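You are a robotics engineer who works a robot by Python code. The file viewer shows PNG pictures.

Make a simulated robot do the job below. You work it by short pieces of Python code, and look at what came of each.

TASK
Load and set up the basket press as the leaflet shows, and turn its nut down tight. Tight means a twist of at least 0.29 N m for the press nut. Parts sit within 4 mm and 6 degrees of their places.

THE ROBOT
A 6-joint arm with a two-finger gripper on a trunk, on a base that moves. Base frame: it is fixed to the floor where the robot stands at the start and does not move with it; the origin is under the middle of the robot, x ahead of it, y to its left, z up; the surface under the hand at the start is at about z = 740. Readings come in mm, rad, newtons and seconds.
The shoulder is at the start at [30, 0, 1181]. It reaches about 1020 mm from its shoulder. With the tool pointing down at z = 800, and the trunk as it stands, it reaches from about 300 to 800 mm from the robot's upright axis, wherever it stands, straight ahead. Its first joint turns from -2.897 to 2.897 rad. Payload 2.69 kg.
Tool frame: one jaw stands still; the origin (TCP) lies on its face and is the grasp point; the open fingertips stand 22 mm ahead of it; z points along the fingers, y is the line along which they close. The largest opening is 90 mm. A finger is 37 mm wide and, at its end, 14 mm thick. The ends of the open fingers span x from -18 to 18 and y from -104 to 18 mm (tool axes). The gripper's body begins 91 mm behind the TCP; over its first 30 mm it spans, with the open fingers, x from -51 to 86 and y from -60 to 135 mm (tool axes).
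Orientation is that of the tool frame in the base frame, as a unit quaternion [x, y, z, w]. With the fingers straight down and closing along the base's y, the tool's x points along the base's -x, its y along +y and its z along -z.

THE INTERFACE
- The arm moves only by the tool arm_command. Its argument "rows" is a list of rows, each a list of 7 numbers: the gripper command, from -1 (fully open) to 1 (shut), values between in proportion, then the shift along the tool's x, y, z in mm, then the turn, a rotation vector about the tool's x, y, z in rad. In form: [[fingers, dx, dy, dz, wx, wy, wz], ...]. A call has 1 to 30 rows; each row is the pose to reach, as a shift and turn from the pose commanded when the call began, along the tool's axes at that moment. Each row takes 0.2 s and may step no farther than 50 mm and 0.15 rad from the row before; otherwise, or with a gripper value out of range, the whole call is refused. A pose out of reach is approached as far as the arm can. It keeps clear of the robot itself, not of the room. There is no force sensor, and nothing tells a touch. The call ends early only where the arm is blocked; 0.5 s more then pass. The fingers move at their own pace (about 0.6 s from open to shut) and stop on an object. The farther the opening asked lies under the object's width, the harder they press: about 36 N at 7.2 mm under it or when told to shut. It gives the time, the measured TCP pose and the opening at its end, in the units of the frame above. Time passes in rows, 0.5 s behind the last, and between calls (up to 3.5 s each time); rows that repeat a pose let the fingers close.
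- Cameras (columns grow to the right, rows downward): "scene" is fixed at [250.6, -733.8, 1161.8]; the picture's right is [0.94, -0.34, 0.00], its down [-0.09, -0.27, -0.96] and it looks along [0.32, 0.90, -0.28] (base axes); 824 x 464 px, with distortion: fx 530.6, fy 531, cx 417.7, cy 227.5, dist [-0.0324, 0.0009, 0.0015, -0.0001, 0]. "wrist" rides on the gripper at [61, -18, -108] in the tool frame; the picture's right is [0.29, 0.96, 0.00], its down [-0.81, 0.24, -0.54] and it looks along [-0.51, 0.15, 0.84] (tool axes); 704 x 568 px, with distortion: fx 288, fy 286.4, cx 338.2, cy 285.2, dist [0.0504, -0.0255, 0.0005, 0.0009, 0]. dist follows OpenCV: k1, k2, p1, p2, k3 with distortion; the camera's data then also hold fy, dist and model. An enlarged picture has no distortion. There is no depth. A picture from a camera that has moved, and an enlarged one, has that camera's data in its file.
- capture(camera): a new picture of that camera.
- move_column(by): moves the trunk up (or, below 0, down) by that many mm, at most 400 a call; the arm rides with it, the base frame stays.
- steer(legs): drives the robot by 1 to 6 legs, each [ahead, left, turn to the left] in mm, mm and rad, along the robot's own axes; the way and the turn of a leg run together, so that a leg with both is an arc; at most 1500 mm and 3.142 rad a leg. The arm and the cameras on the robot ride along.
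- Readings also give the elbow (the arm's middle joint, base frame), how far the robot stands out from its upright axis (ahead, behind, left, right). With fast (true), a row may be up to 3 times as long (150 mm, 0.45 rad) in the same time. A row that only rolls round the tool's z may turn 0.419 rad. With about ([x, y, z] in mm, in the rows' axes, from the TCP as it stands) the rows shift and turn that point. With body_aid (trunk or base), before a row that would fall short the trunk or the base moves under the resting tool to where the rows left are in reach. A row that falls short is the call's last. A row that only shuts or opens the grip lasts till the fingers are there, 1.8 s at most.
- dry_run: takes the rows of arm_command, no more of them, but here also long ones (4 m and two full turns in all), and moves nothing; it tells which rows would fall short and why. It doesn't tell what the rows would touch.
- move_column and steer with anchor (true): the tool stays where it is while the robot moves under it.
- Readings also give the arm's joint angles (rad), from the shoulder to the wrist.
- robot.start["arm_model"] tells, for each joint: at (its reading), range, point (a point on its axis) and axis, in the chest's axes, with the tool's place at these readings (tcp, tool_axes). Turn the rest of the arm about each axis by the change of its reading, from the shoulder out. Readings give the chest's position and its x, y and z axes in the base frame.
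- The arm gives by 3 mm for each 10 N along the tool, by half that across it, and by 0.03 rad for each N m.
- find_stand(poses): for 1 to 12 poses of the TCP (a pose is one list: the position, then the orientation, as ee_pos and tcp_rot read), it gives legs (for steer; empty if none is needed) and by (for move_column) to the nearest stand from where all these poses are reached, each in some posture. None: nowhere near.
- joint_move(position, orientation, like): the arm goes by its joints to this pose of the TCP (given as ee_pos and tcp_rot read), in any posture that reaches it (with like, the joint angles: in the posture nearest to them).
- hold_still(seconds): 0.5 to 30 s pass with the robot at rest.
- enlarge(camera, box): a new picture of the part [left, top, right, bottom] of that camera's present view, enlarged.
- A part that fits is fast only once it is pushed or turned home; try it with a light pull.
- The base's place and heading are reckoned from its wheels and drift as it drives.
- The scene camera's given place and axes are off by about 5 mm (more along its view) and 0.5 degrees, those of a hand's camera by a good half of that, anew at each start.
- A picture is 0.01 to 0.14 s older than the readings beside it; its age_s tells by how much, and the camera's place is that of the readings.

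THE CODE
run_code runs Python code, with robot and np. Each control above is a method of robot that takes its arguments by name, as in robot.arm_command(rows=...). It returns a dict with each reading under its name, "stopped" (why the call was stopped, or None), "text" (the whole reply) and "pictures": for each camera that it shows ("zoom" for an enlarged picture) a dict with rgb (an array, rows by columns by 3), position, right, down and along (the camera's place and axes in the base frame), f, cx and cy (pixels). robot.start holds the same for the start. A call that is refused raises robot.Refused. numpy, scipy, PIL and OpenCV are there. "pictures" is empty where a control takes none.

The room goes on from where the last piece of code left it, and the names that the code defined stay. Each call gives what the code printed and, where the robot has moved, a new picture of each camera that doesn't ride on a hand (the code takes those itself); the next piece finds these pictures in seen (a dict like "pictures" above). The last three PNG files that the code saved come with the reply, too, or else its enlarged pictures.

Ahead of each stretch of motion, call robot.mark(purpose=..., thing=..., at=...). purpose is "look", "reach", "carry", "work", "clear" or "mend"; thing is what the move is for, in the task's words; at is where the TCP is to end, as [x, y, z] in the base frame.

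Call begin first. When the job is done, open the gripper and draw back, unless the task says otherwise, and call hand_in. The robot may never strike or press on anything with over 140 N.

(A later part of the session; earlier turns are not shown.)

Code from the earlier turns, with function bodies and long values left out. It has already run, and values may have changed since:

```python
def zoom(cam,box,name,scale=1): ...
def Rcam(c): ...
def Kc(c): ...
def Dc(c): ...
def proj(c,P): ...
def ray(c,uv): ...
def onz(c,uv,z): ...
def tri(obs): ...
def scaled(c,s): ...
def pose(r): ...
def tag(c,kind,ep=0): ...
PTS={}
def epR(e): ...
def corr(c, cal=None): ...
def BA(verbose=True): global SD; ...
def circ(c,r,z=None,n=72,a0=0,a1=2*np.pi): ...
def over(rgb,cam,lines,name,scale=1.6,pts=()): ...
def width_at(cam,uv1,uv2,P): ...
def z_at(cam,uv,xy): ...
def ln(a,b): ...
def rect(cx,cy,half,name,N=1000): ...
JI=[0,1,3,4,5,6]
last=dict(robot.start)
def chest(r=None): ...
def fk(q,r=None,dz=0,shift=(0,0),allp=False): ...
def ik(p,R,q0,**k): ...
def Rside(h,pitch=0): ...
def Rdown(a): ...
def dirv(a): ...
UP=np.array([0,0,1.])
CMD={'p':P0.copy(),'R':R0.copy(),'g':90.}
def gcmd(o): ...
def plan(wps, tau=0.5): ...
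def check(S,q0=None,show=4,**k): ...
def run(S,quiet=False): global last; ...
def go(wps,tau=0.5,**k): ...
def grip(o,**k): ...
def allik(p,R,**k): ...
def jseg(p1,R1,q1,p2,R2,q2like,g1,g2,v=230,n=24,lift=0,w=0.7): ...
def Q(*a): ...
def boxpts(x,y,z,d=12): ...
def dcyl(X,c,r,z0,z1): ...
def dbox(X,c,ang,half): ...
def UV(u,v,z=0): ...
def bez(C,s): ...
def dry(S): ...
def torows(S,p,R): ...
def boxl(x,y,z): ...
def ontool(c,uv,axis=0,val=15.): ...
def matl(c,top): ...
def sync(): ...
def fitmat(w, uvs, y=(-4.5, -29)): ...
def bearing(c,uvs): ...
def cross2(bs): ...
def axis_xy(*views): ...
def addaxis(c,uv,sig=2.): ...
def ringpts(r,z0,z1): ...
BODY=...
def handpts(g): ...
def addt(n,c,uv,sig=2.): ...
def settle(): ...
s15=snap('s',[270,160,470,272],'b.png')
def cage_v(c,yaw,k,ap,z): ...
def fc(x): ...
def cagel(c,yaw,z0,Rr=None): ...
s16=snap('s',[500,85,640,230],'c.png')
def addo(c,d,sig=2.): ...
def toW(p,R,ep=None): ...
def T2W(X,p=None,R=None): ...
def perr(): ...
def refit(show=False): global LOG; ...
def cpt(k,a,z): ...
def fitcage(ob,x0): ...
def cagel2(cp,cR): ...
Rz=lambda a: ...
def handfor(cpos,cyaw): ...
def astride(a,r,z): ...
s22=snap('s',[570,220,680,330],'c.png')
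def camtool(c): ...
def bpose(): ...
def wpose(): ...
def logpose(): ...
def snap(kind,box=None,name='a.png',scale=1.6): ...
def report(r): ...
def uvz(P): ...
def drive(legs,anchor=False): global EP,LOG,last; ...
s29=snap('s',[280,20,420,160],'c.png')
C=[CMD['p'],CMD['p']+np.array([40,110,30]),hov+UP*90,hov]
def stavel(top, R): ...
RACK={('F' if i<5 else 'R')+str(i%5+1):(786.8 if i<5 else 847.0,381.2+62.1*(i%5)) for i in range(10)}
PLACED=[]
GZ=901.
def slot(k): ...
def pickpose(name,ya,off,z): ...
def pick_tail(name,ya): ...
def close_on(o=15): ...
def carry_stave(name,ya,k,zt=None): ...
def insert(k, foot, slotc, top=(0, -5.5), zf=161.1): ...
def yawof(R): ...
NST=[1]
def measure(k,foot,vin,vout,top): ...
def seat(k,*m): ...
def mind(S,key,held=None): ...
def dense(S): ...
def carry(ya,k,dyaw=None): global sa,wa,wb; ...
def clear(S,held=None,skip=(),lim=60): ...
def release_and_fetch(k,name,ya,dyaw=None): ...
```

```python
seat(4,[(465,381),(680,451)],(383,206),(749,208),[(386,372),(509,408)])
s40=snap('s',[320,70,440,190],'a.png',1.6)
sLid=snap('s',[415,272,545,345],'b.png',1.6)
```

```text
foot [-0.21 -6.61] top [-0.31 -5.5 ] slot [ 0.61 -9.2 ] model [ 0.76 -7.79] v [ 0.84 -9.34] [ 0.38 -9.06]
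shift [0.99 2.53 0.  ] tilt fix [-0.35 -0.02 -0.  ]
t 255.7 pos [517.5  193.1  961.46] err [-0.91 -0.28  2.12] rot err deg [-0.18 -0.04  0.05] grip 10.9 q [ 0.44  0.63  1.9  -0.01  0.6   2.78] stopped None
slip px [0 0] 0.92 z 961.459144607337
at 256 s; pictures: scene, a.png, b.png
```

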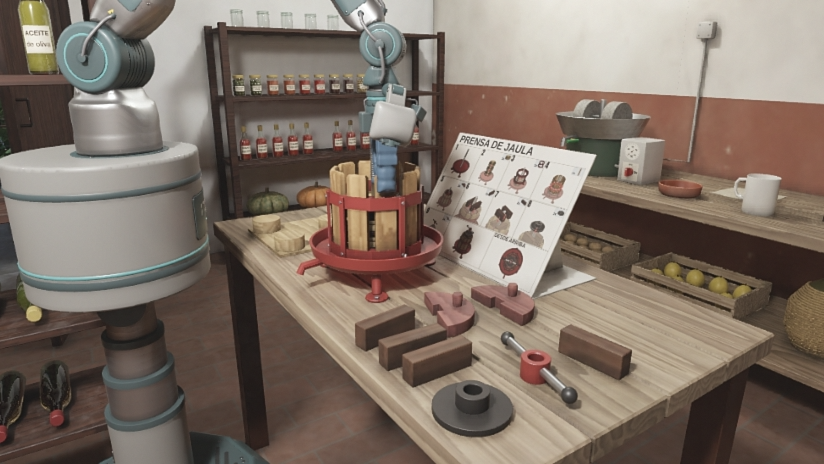

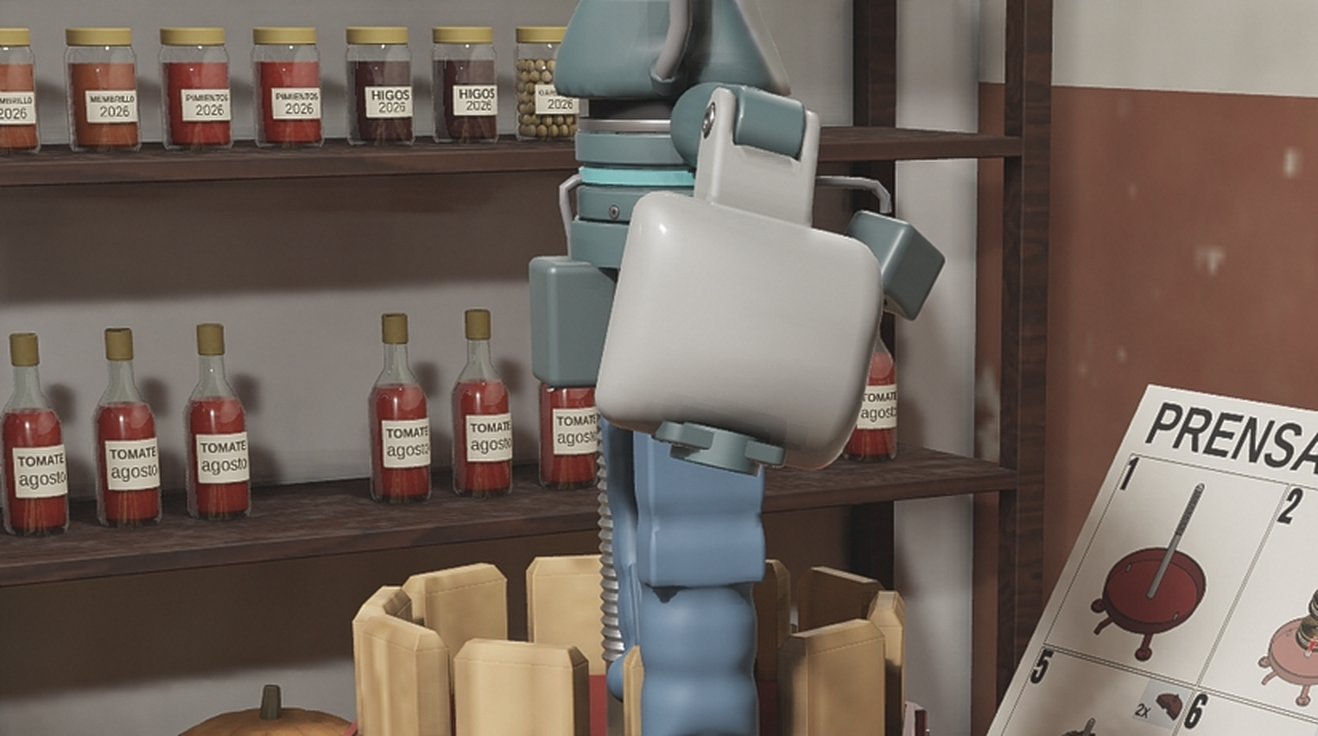

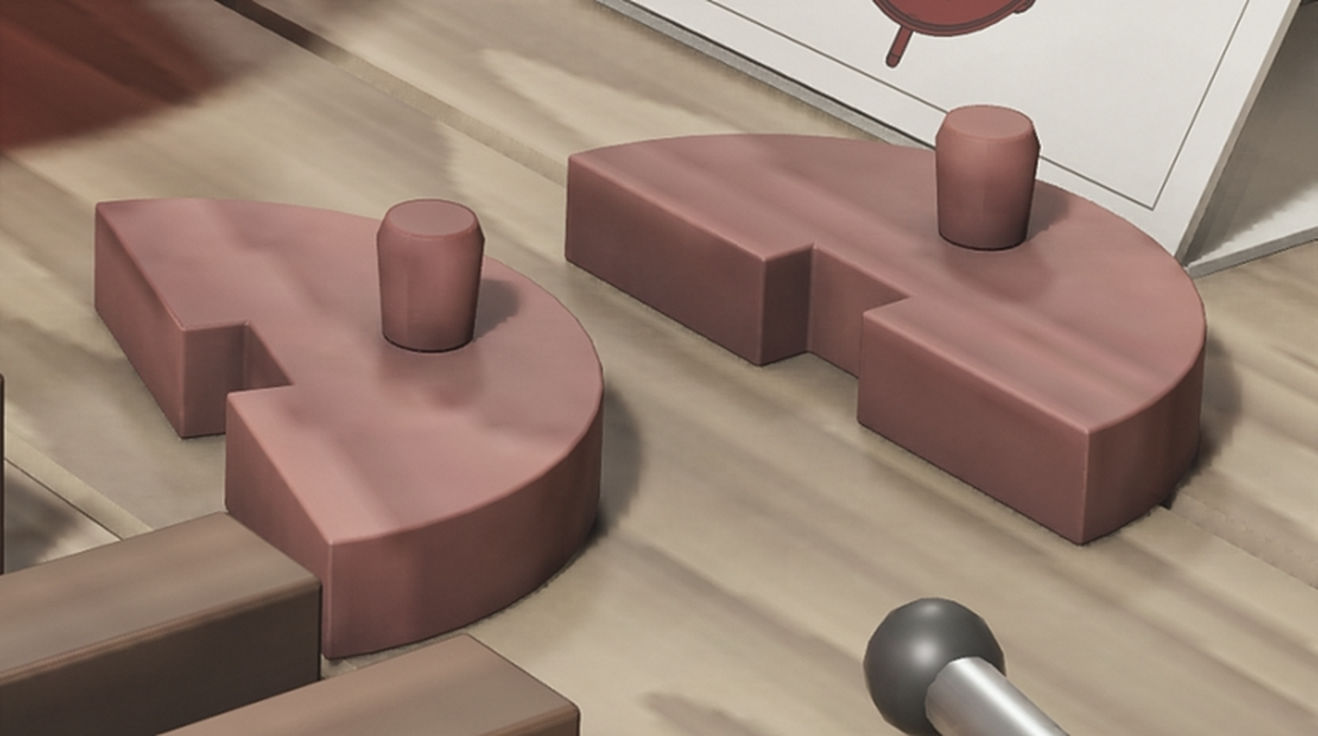

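```python
c=corr(sLid);zt=np.mean([PTS[n][2] for n in('L1a','L1b','L2a','L2b')]);print(zt,PTS['L1k'],PTS['L2k'],PTS['C1'][2],PTS['Cb'][2])
LID={}
for nm,uv,kb,kt,kw in[('L1',[(98,204),(331,544),(182,332),(246,322),(294,385),(228,394)],(427,334),(431,217),[(377,243),(485,243)]),('L2',[(569,157),(1089,432),(764,260),(813,244),(917,296),(863,314)],(983,233),(989,121),[(936,147),(1040,147)])]:
    X=onz(c,uv,zt);m=(X[0]+X[1])/2;t=(X[0]-X[1]);Ln=np.linalg.norm(t);t/=Ln;n=np.cross(UP,t)
    K=onz(c,[kb],zt)[0];print(nm,'mid',m,'len',Ln,'n',np.degrees(np.arctan2(n[1],n[0])),'notch',((X[2:]-m)@np.c_[t,n]).ravel(),'knob',(K-m)@np.c_[t,n],(PTS[nm+'k']-m)@np.c_[t,n],z_at(sLid,kt,K)[2],'d',width_at(sLid,*kw,K),z_at(sLid,kw[0],K)[2])
    LID[nm]=(m,np.degrees(np.arctan2(n[1],n[0])))
print('thick',z_at(sLid,(1082,544),onz(c,[(1089,432)],zt)[0]),z_at(sLid,(566,259),onz(c,[(569,157)],zt)[0]))
print('mat top',z_at(s15,(696,270),PTS['top']),'rim',onz(c,[(603,385),(1206,322)],zt))
print(PTS['L1a'],PTS['L1b'],PTS['L2a'],PTS['L2b'])
```

```text
759.7233965513849 [603.44  40.55 782.25] [716.63  46.68 782.21] 777.7960476877322 739.1338883726758
L1 mid [563.49  44.17 759.72] len 139.71473702312178 n 175.29066471618594 notch [ 12.78   0.63  13.89 -11.49 -12.45 -12.   -12.97   0.03] knob [  1.2  -40.87] [ -0.33 -40.11] 782.0742263643133 d 18.830173384287573 776.7991091943056
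L2 mid [678.    37.35 759.72] len 139.29537082801116 n -166.22357043919646 notch [ 13.61  -0.04  14.09 -12.21 -13.1  -12.8  -13.53   0.43] knob [  0.77 -41.74] [ -0.13 -39.75] 781.9400684342502 d 18.668370005389892 776.0517358068096
thick [694.66 -30.35 738.76] [661.52 104.94 738.64]
mat top [522.99 280.62 899.86] rim [[624.73  13.24 759.72]
 [736.64   1.14 759.72]]
[568.37 113.04 759.8 ] [558.2  -24.7  759.62] [661.34 105.26 759.77] [694.65 -30.51 759.7 ]
at 256 s; pictures: none, as the robot has not moved
```

```python
cr,cd,ca=np.array([0.29,0.96,0]),np.array([-0.81,0.24,-0.54]),np.array([-0.51,0.15,0.84])
cw=corr(wb);pp,RR=toW(wb['P'],wb['R'],wb['ep']);lens=RR.T@(cw['position']-pp);print(lens)
def cambox(h=12,a0=-2,a1=-24):
    c=[(1,1),(1,-1),(-1,-1),(-1,1),(1,1)]
    return [np.array([lens+cr*h*i+cd*h*j+ca*a for i,j in c]) for a in(a0,a1)]+[np.array([lens+cr*h*i+cd*h*j+ca*a for a in(a0,a1)]) for i,j in c[:4]]
def showtool(c,Ls,name,crop,z=2):
    p,R=toW(c['P'],c['R'],c['ep']);cc=dict(c);x0,y0,x1,y1=crop
    cc['cx']=(c['cx']-x0+.5)*z-.5;cc['cy']=(c['cy']-y0+.5)*z-.5;cc['f']=c['f']*z;cc['fy']=c['fy']*z
    over(c['img'][y0:y1,x0:x1],cc,[(T2W(l,p,R),i) for l,i in Ls],name,z)
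Ls=[(l,0) for l in cambox()]+[(l,1) for l in boxl((-24,24),(-61,24),(-91,-130))]+[(l,2) for l in boxl((-16,16),(0,22),(22,-91))]
showtool(s29,Ls,'a.png',(420,200,800,680),2);showtool(s16,Ls,'b.png',(520,100,980,400),2.5);showtool(s22,Ls,'c.png',(400,0,800,520),2)
```

```text
[  60.44  -20.82 -110.46]
at 256 s; pictures: a.png, b.png, c.png
```

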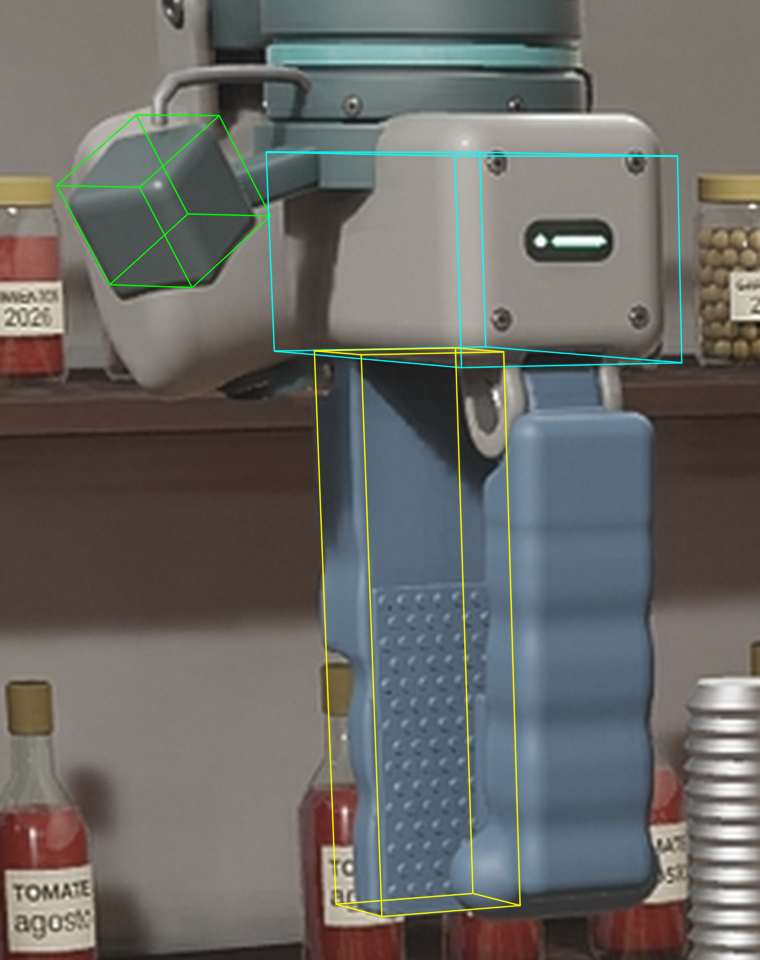

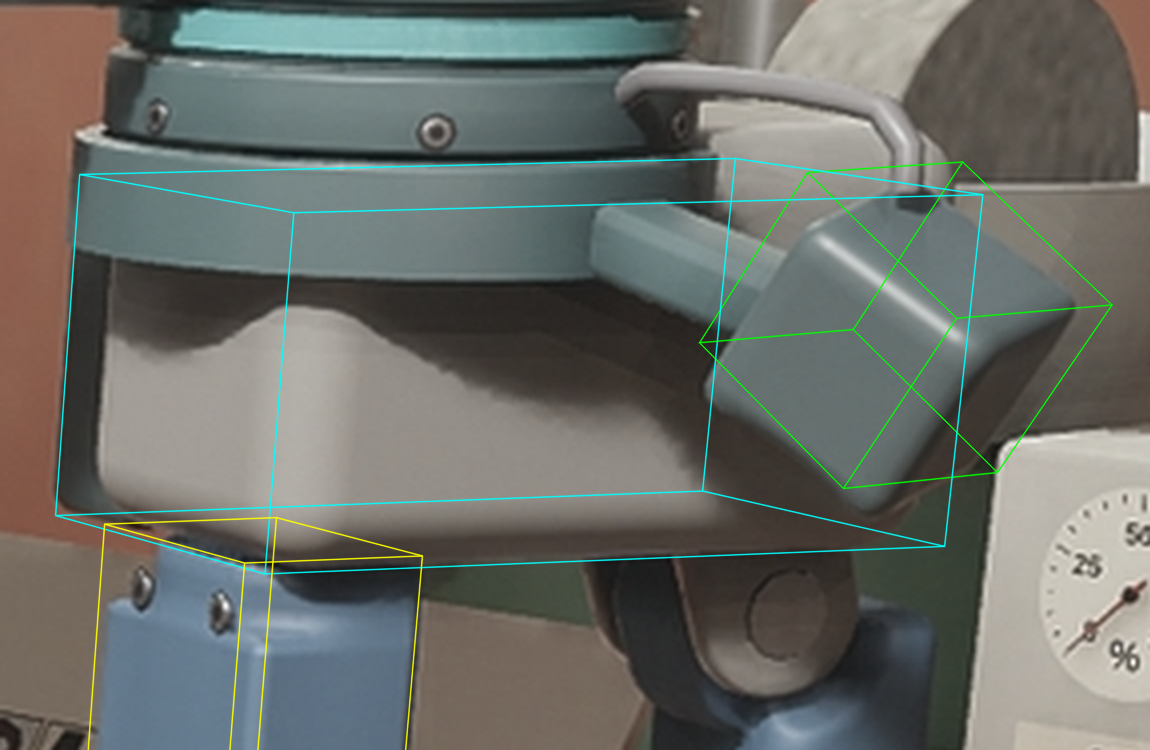

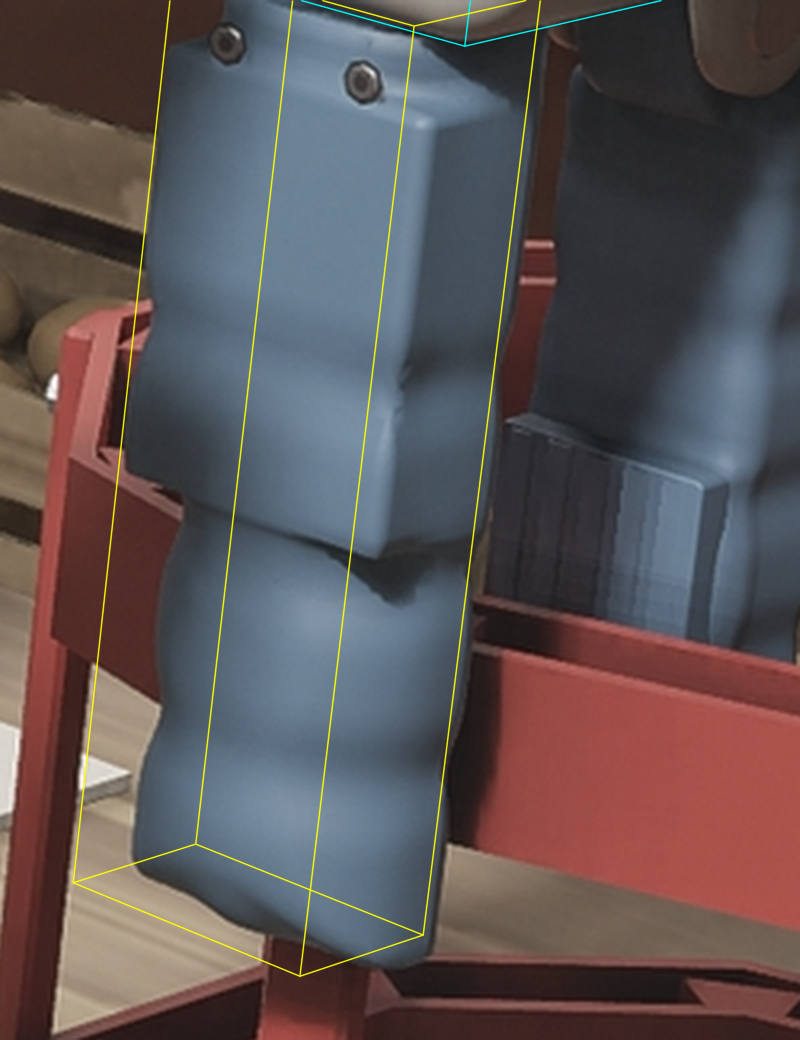

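```python
cs=snap('s',None,'s.png',1.6); cw=snap('w',None,'w.png',1.5); print(wpose(), last.get('joints',None), [k for k in last.keys()])
```

```text
(array([517.5 , 193.1 , 961.46]), array([[ 1.  , -0.06,  0.  ],
       [-0.06, -1.  , -0.01],
       [ 0.  ,  0.01, -1.  ]])) None ['stopped', 'text', 'time', 'ee_pos', 'tcp_rot', 'grip_width', 'joint angles', 'elbow', "joints allow a turn about the tool's z of", 'trunk travel left (down, up)', 'robot x, y, heading', 'stands out', 'chest position', 'chest axes', 'pictures']
at 256 s; pictures: s.png, w.png
```

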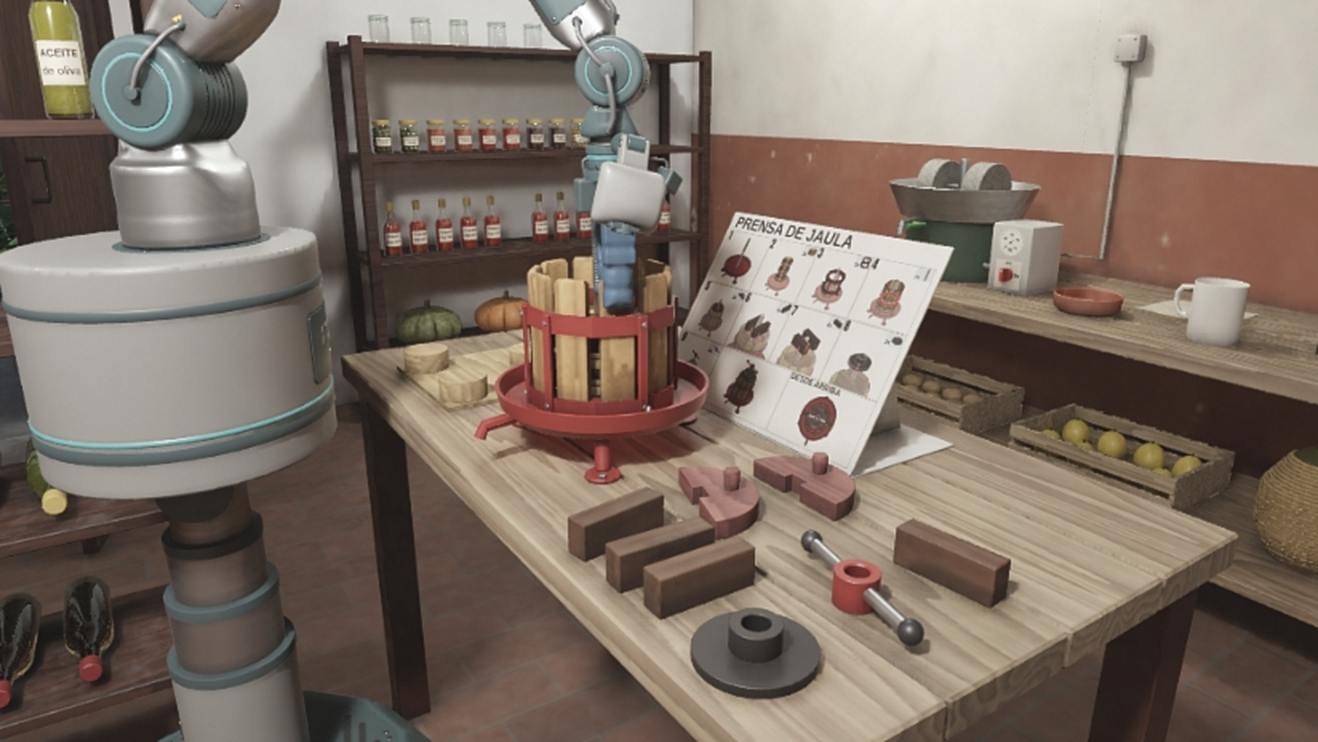

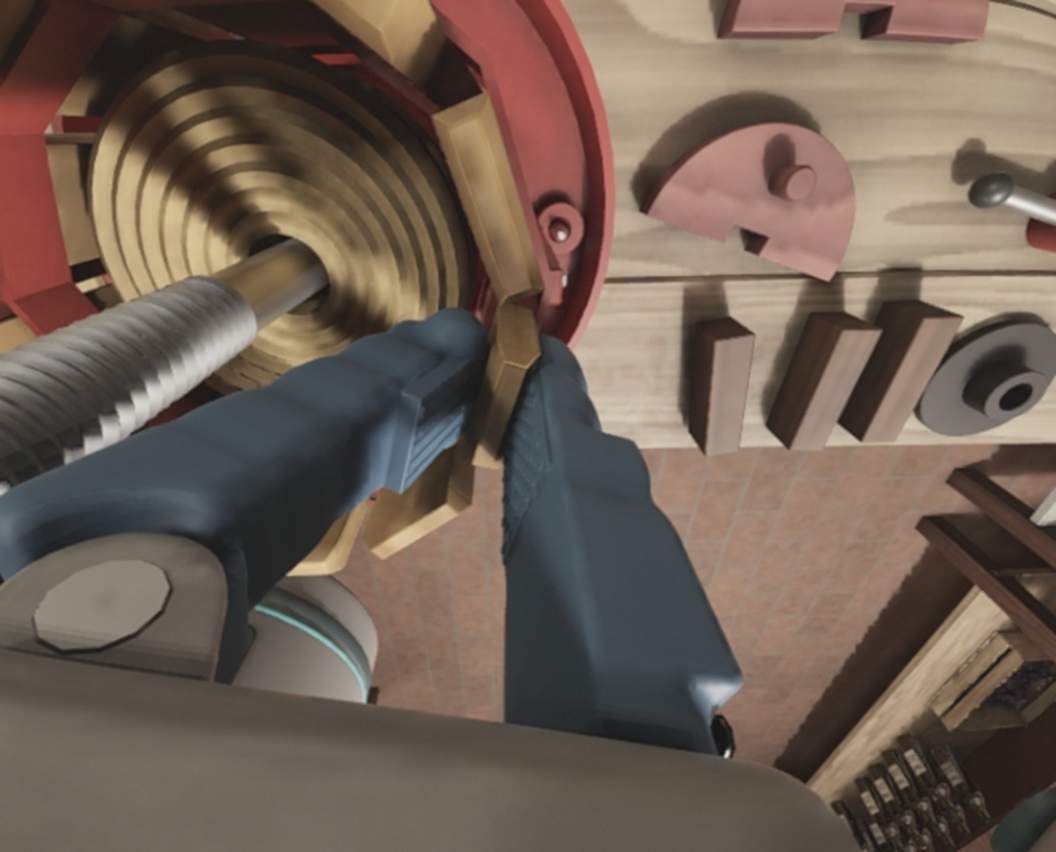

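```python
c1=snap('s',[420,125,600,305],'l1.png',1.6)
c2=snap('s',[428,180,508,260],'l2.png',1.6)
c3=snap('s',[478,195,568,285],'l3.png',1.6)
print(last['joint angles'],last['robot x, y, heading'],last['trunk travel left (down, up)'],last['chest position'],JI, BODY.shape)
```

```text
[0.436, 0.632, 0.0, 1.897, -0.014, 0.604, 2.777] [18.3, 416.5, -0.007] [-250.0, 290.0] [18.8, 415.1, 1181.5] [0, 1, 3, 4, 5, 6] (2530, 3)
at 256 s; pictures: l1.png, l2.png, l3.png
```

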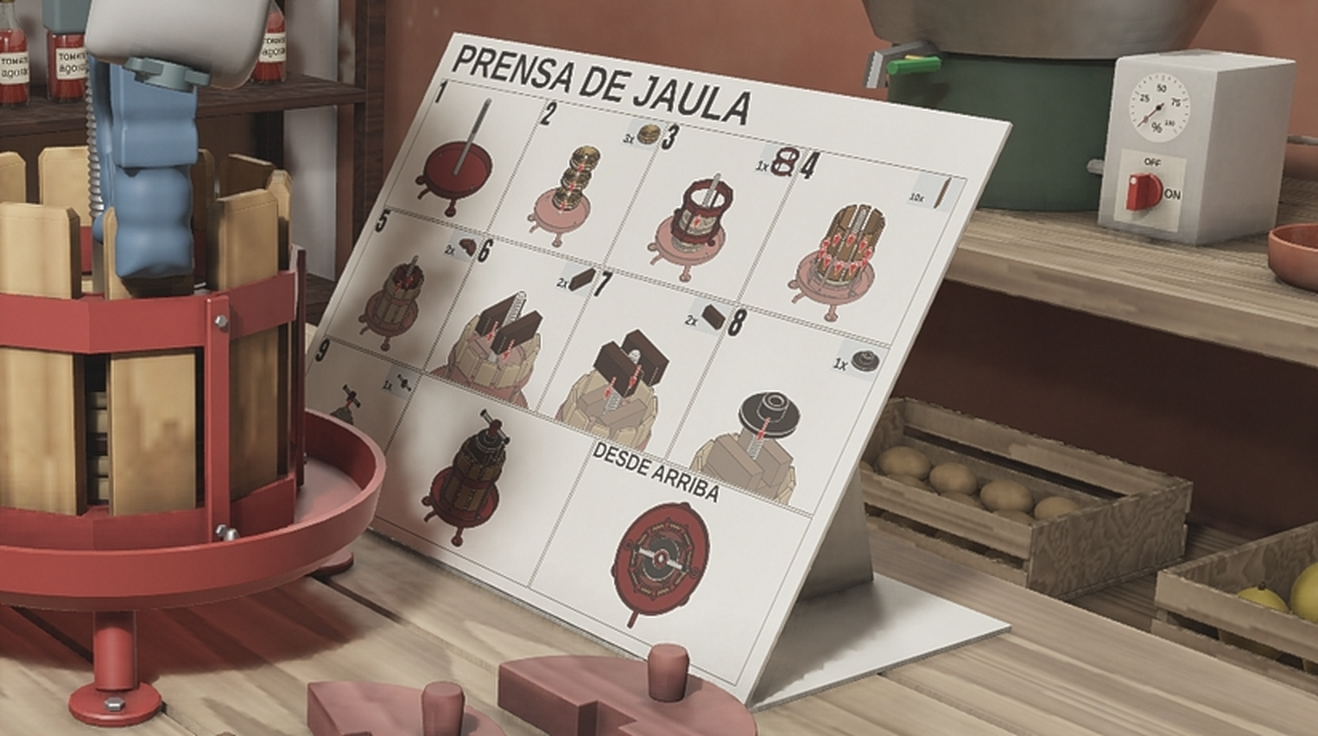

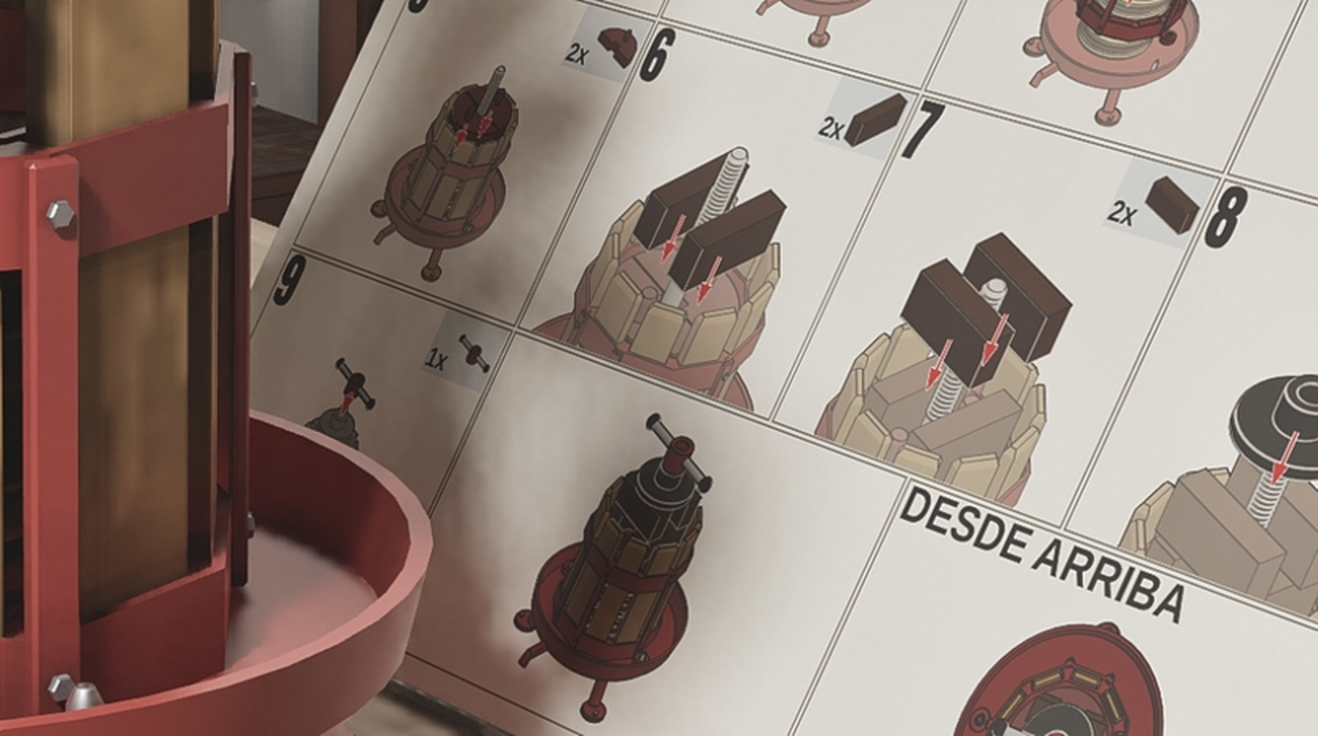

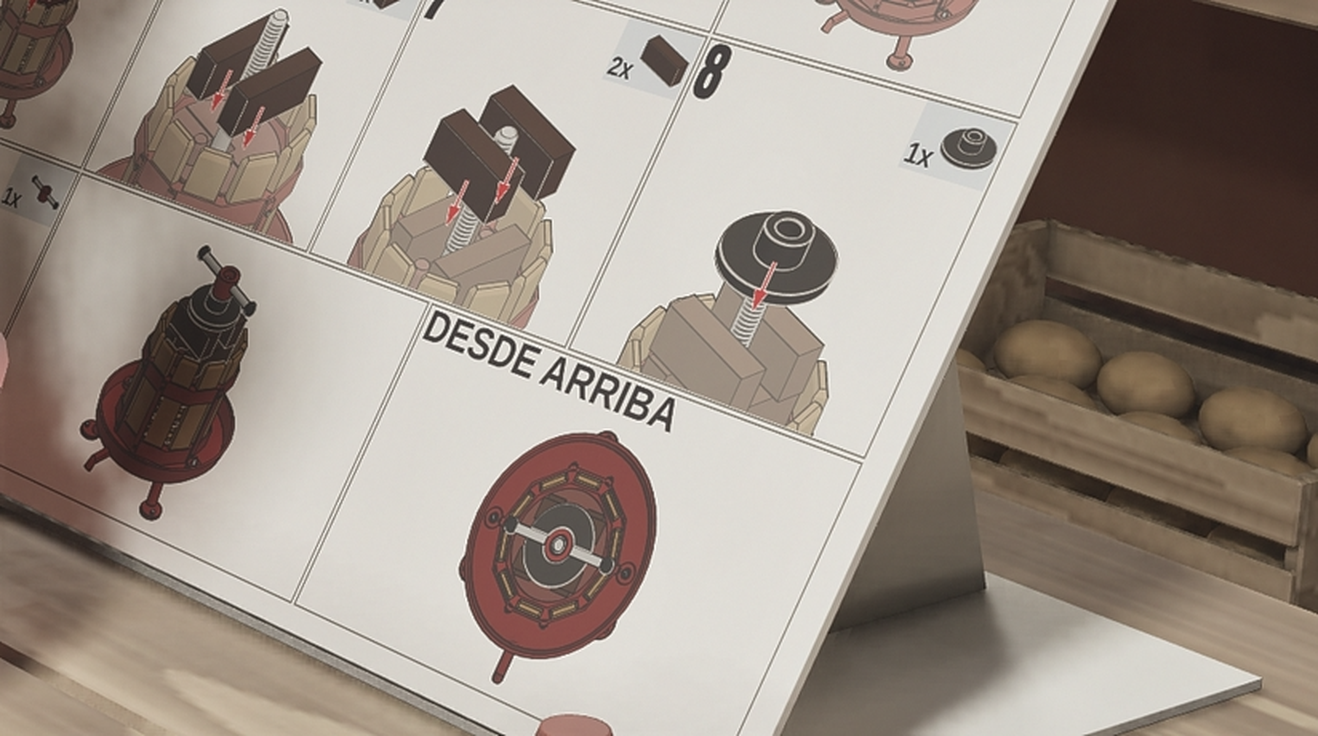

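```python
if 4 not in PLACED: PLACED.append(4)
a4=slot(4)[0]; p0=CMD['p'].copy(); out=dirv(a4)
def lidgrip(name,bear=-4,kx=-2.,above=2.):
    N=LID[name][1]; al=N-90+bear; R=Rdown(al); k=PTS[name+'k']
    return k-R@np.array([kx,-9.3,above]),R,al
pg,Rg,alg=lidgrip('L1'); print(pg,alg)
S1=[(p0,CMD['R'],22)]+plan([(p0+out*4+UP*2,None,22,30),(p0+out*6+UP*45,None,22,130)],0.3)[0:0]
gsave=CMD['g'];CMD['g']=22
pa=p0+out*4+UP*2; pb=p0+out*6+UP*42
hov=pg+UP*105+Rg[:,1]*6
wps=[(pa,None,22,30),(pb,None,22,130)]
al0=yawof(CMD['R'][:,1]); print(al0)
al0=al0%360
C=[pb,pb+UP*25+out*25,hov+UP*110,hov]
for s in np.linspace(0,1,17)[1:]:
    wps.append((bez(C,s),Rdown(al0+(alg+360-al0)*s),22+(40-22)*s,200,0.7))
S2=plan(wps,0.4);CMD['g']=gsave
check(S2,show=4);clear(S2[4:],lim=80)
print([round(mind([s],'placed'),1) for s in S2[:10]])
```

```text
[602.88  50.05 784.25] 81.29066471618594
Traceback (most recent call last):
  File "code96", line 12, in <module>
    al0=yawof(CMD['R'][:,1]); print(al0)
  File "code77", line 2, in yawof
    def yawof(R): return np.degrees(np.arctan2(R[1,1],R[0,1]))
                                               ~^^^^^
IndexError: too many indices for array: array is 1-dimensional, but 2 were indexed
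at 256 s; pictures: none, as the robot has not moved
```

```python
CMD['g']=22
al0=yawof(CMD['R'])%360; print(al0,gsave)
wps=[(pa,None,22,30),(pb,None,22,130)]
C=[pb,pb+UP*25+out*25,hov+UP*110,hov]
for s in np.linspace(0,1,17)[1:]:
    wps.append((bez(C,s),Rdown(al0+(alg+360-al0)*s),22+(40-22)*s,200,0.7))
S2=plan(wps,0.4);CMD['g']=gsave
check(S2,show=4);clear(S2[4:],lim=80)
print([round(mind([s],'placed'),1) for s in S2[:12]],[round(mind([s],'spindle'),1) for s in S2[:12]])
```

```text
266.22762362481643 0.0
0 [518. 192. 960.] [ 0.43  0.64  1.89 -0.01  0.61  2.78] err 0.0 elbow [ 295.  298. 1483.] wrist [ 518.  194. 1198.]
4 [ 519.  180. 1006.] [ 0.45  0.57  1.86 -0.    0.71  2.52] err 0.0 elbow [ 273.  302. 1501.] wrist [ 519.  180. 1244.]
8 [ 531.  156. 1010.] [ 0.49  0.61  1.78 -0.    0.76  1.95] err 0.0 elbow [ 279.  290. 1493.] wrist [ 531.  156. 1248.]
12 [ 551.  125. 1002.] [ 0.52  0.68  1.66 -0.    0.8   1.38] err 0.0 elbow [ 294.  272. 1473.] wrist [ 551.  125. 1240.]
16 [574.  95. 983.] [ 0.54  0.78  1.53 -0.    0.83  0.82] err 0.0 elbow [ 314.  252. 1443.] wrist [ 573.   95. 1221.]
20 [593.  70. 950.] [ 0.56  0.89  1.41 -0.    0.85  0.26] err 0.0 elbow [ 334.  233. 1407.] wrist [ 593.   70. 1188.]
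24 [603.  57. 903.] [ 0.57  1.    1.33 -0.    0.81 -0.28] err 0.0 elbow [ 351.  219. 1369.] wrist [ 603.   57. 1141.]
26 [604.  56. 889.] [ 0.57  1.02  1.32 -0.    0.8  -0.42] err 0.0 elbow [ 355.  216. 1360.] wrist [ 604.   56. 1127.]
rows 27 worst 0.0 max joint step 0.14
{'spindle': (19.6, 0), 'cage': (51.3, 22), 'placed': (13.6, 22)}
[np.float64(-2.2), np.float64(0.3), np.float64(2.3), np.float64(12.3), np.float64(16.0), np.float64(18.9), np.float64(22.0), np.float64(23.0), np.float64(22.9), np.float64(22.2), np.float64(22.2), np.float64(26.9)] [np.float64(3.8), np.float64(6.2), np.float64(10.6), np.float64(16.4), np.float64(19.6), np.float64(25.0), np.float64(33.3), np.float64(43.4), np.float64(54.9), np.float64(66.9), np.float64(65.8), np.float64(65.5)]
at 256 s; pictures: none, as the robot has not moved
```

```python
c=snap('s',[330,70,450,200],None,1.6)
def boxlines(x,y,z):
    L=[]
    for zz in z: L.append(np.array([[x[0],y[0],zz],[x[1],y[0],zz],[x[1],y[1],zz],[x[0],y[1],zz],[x[0],y[0],zz]]))
    for xx in x:
        for yy in y: L.append(np.array([[xx,yy,z[0]],[xx,yy,z[1]]]))
    return L
over(c['img'],c,[(T2W(l),0) for l in boxlines((-50,50),(80,135),(-91,-185))],'o.png',1)
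print(BODY.min(0),BODY.max(0))
for zr in [(-100,-85),(-112,-100),(-125,-112),(-150,-125)]:
    m=(BODY[:,2]>=zr[0])&(BODY[:,2]<zr[1])&(BODY[:,0]>30)&(BODY[:,1]<40)
    if m.any(): print(zr,BODY[m].min(0),BODY[m].max(0))
```

```text
[ -55.  -61. -285.] [ 86. 135. -91.]
(-100, -85) [ 45. -38. -98.] [ 86.   2. -98.]
(-112, -100) [  45.  -38. -112.] [  86.    2. -105.]
(-125, -112) [  31.25  -38.   -125.  ] [  86.     11.12 -119.  ]
(-150, -125) [  31.25  -38.   -150.  ] [  86.     11.12 -126.  ]
at 256 s; pictures: o.png
```

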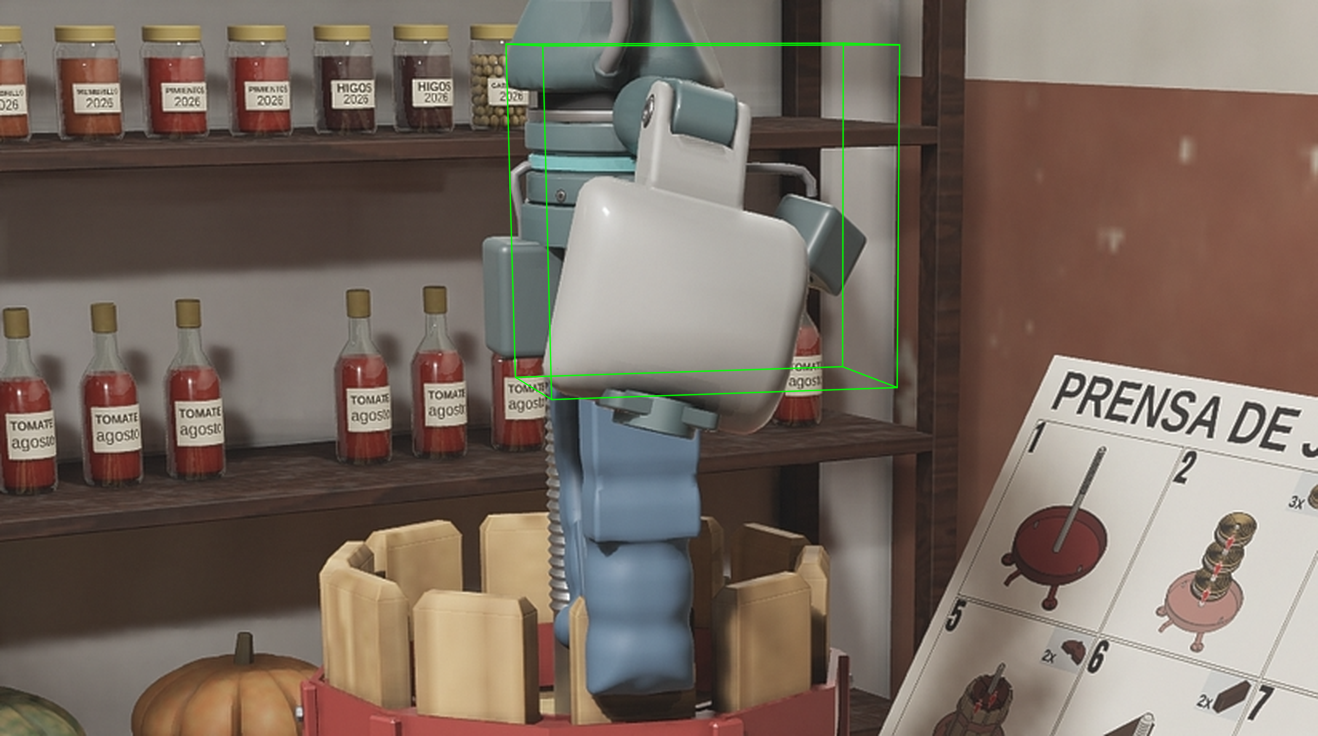

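```python
m=BODY[:,1]>=79
BODY=np.r_[BODY[~m],boxpts((-48,28),(78,140),(-185,-80),10)]
clear(S2[4:],lim=80); print(clear([(pg,Rg,30)],lim=80))
robot.mark(purpose='clear',thing='stave',at=[float(x) for x in pb])
grip(22,quiet=True)
run(S2[:4],quiet=True) if False else None
robot.mark(purpose='reach',thing='half lid',at=[float(x) for x in pg])
run(S2); settle()
cw=snap('w',None,'w.png',1.5)
```

```text
{'spindle': (19.6, 0), 'stack': (77.2, 22), 'cage': (41.1, 22), 'placed': (16.0, 0)}
{'tray': (40.3, 0), 'table': (20.3, 0), 'stack': (43.5, 0), 'cage': (12.2, 0), 'placed': (22.7, 0)}
{'spindle': (102.5, 0), 'tray': (40.3, 0), 'table': (20.3, 0), 'rack': (338.2, 0), 'leaflet': (100.2, 0), 'robot': (401.1, 0), 'stack': (43.5, 0), 'cage': (12.2, 0), 'placed': (22.7, 0)}
t 262.2 pos [604.18  57.47 888.16] err [ 0.4   1.49 -1.09] rot err deg [ 0.22 -0.04 -0.19] grip 39.8 q [ 0.57  1.02  1.32  0.    0.8  -0.42] stopped None
at 262 s; pictures: scene, w.png
```

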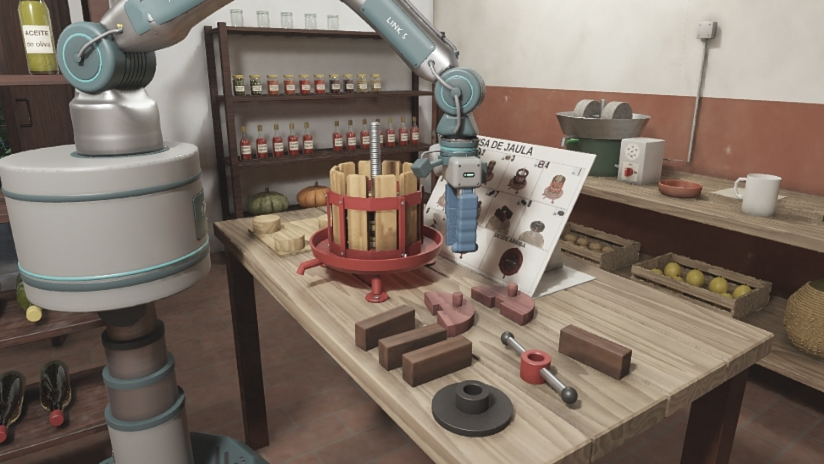

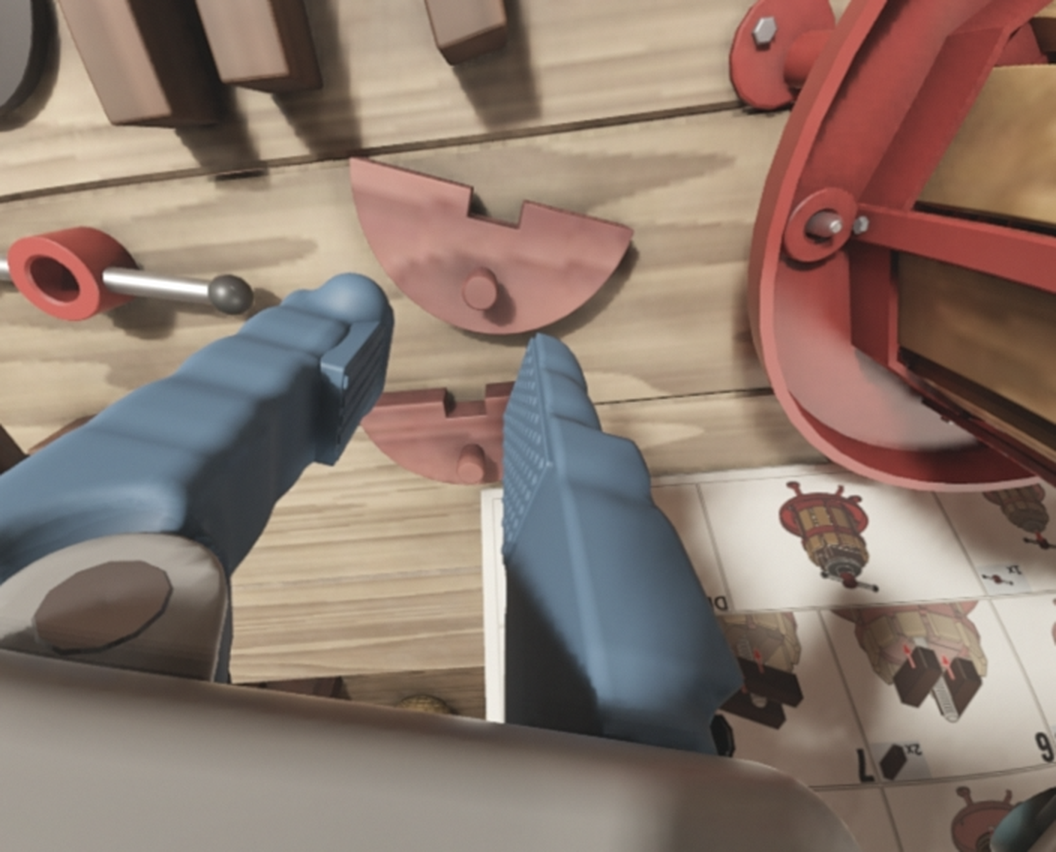

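```python
wa=snap('w',[220,90,440,250],'a.png',1.6)
wb=snap('w',[460,0,640,180],'b.png',1.4)
wc=snap('w',[0,0,360,230],'c.png',1.8)
for c,ns in((wa,['L1a','L1b','L1k']),(wb,['pinR','bolt']),(wc,['A3','A4','B3','B4','C3','C4','ball','nut'])):
    print(c['img'].shape,{n:proj(corr(c),PTS[n])[0].round(0).tolist() for n in ns})
```

```text
(912, 1126, 3) {'L1a': [1023.0, 385.0], 'L1b': [76.0, 160.0], 'L1k': [505.0, 597.0]}
(798, 986, 3) {'pinR': [491.0, 695.0], 'bolt': [292.0, 147.0]}
(1026, 1267, 3) {'A3': [1039.0, 289.0], 'A4': [1182.0, 236.0], 'B3': [571.0, 364.0], 'B4': [711.0, 348.0], 'C3': [324.0, 452.0], 'C4': [458.0, 434.0], 'ball': [588.0, 822.0], 'nut': [200.0, 793.0]}
at 262 s; pictures: a.png, b.png, c.png
```

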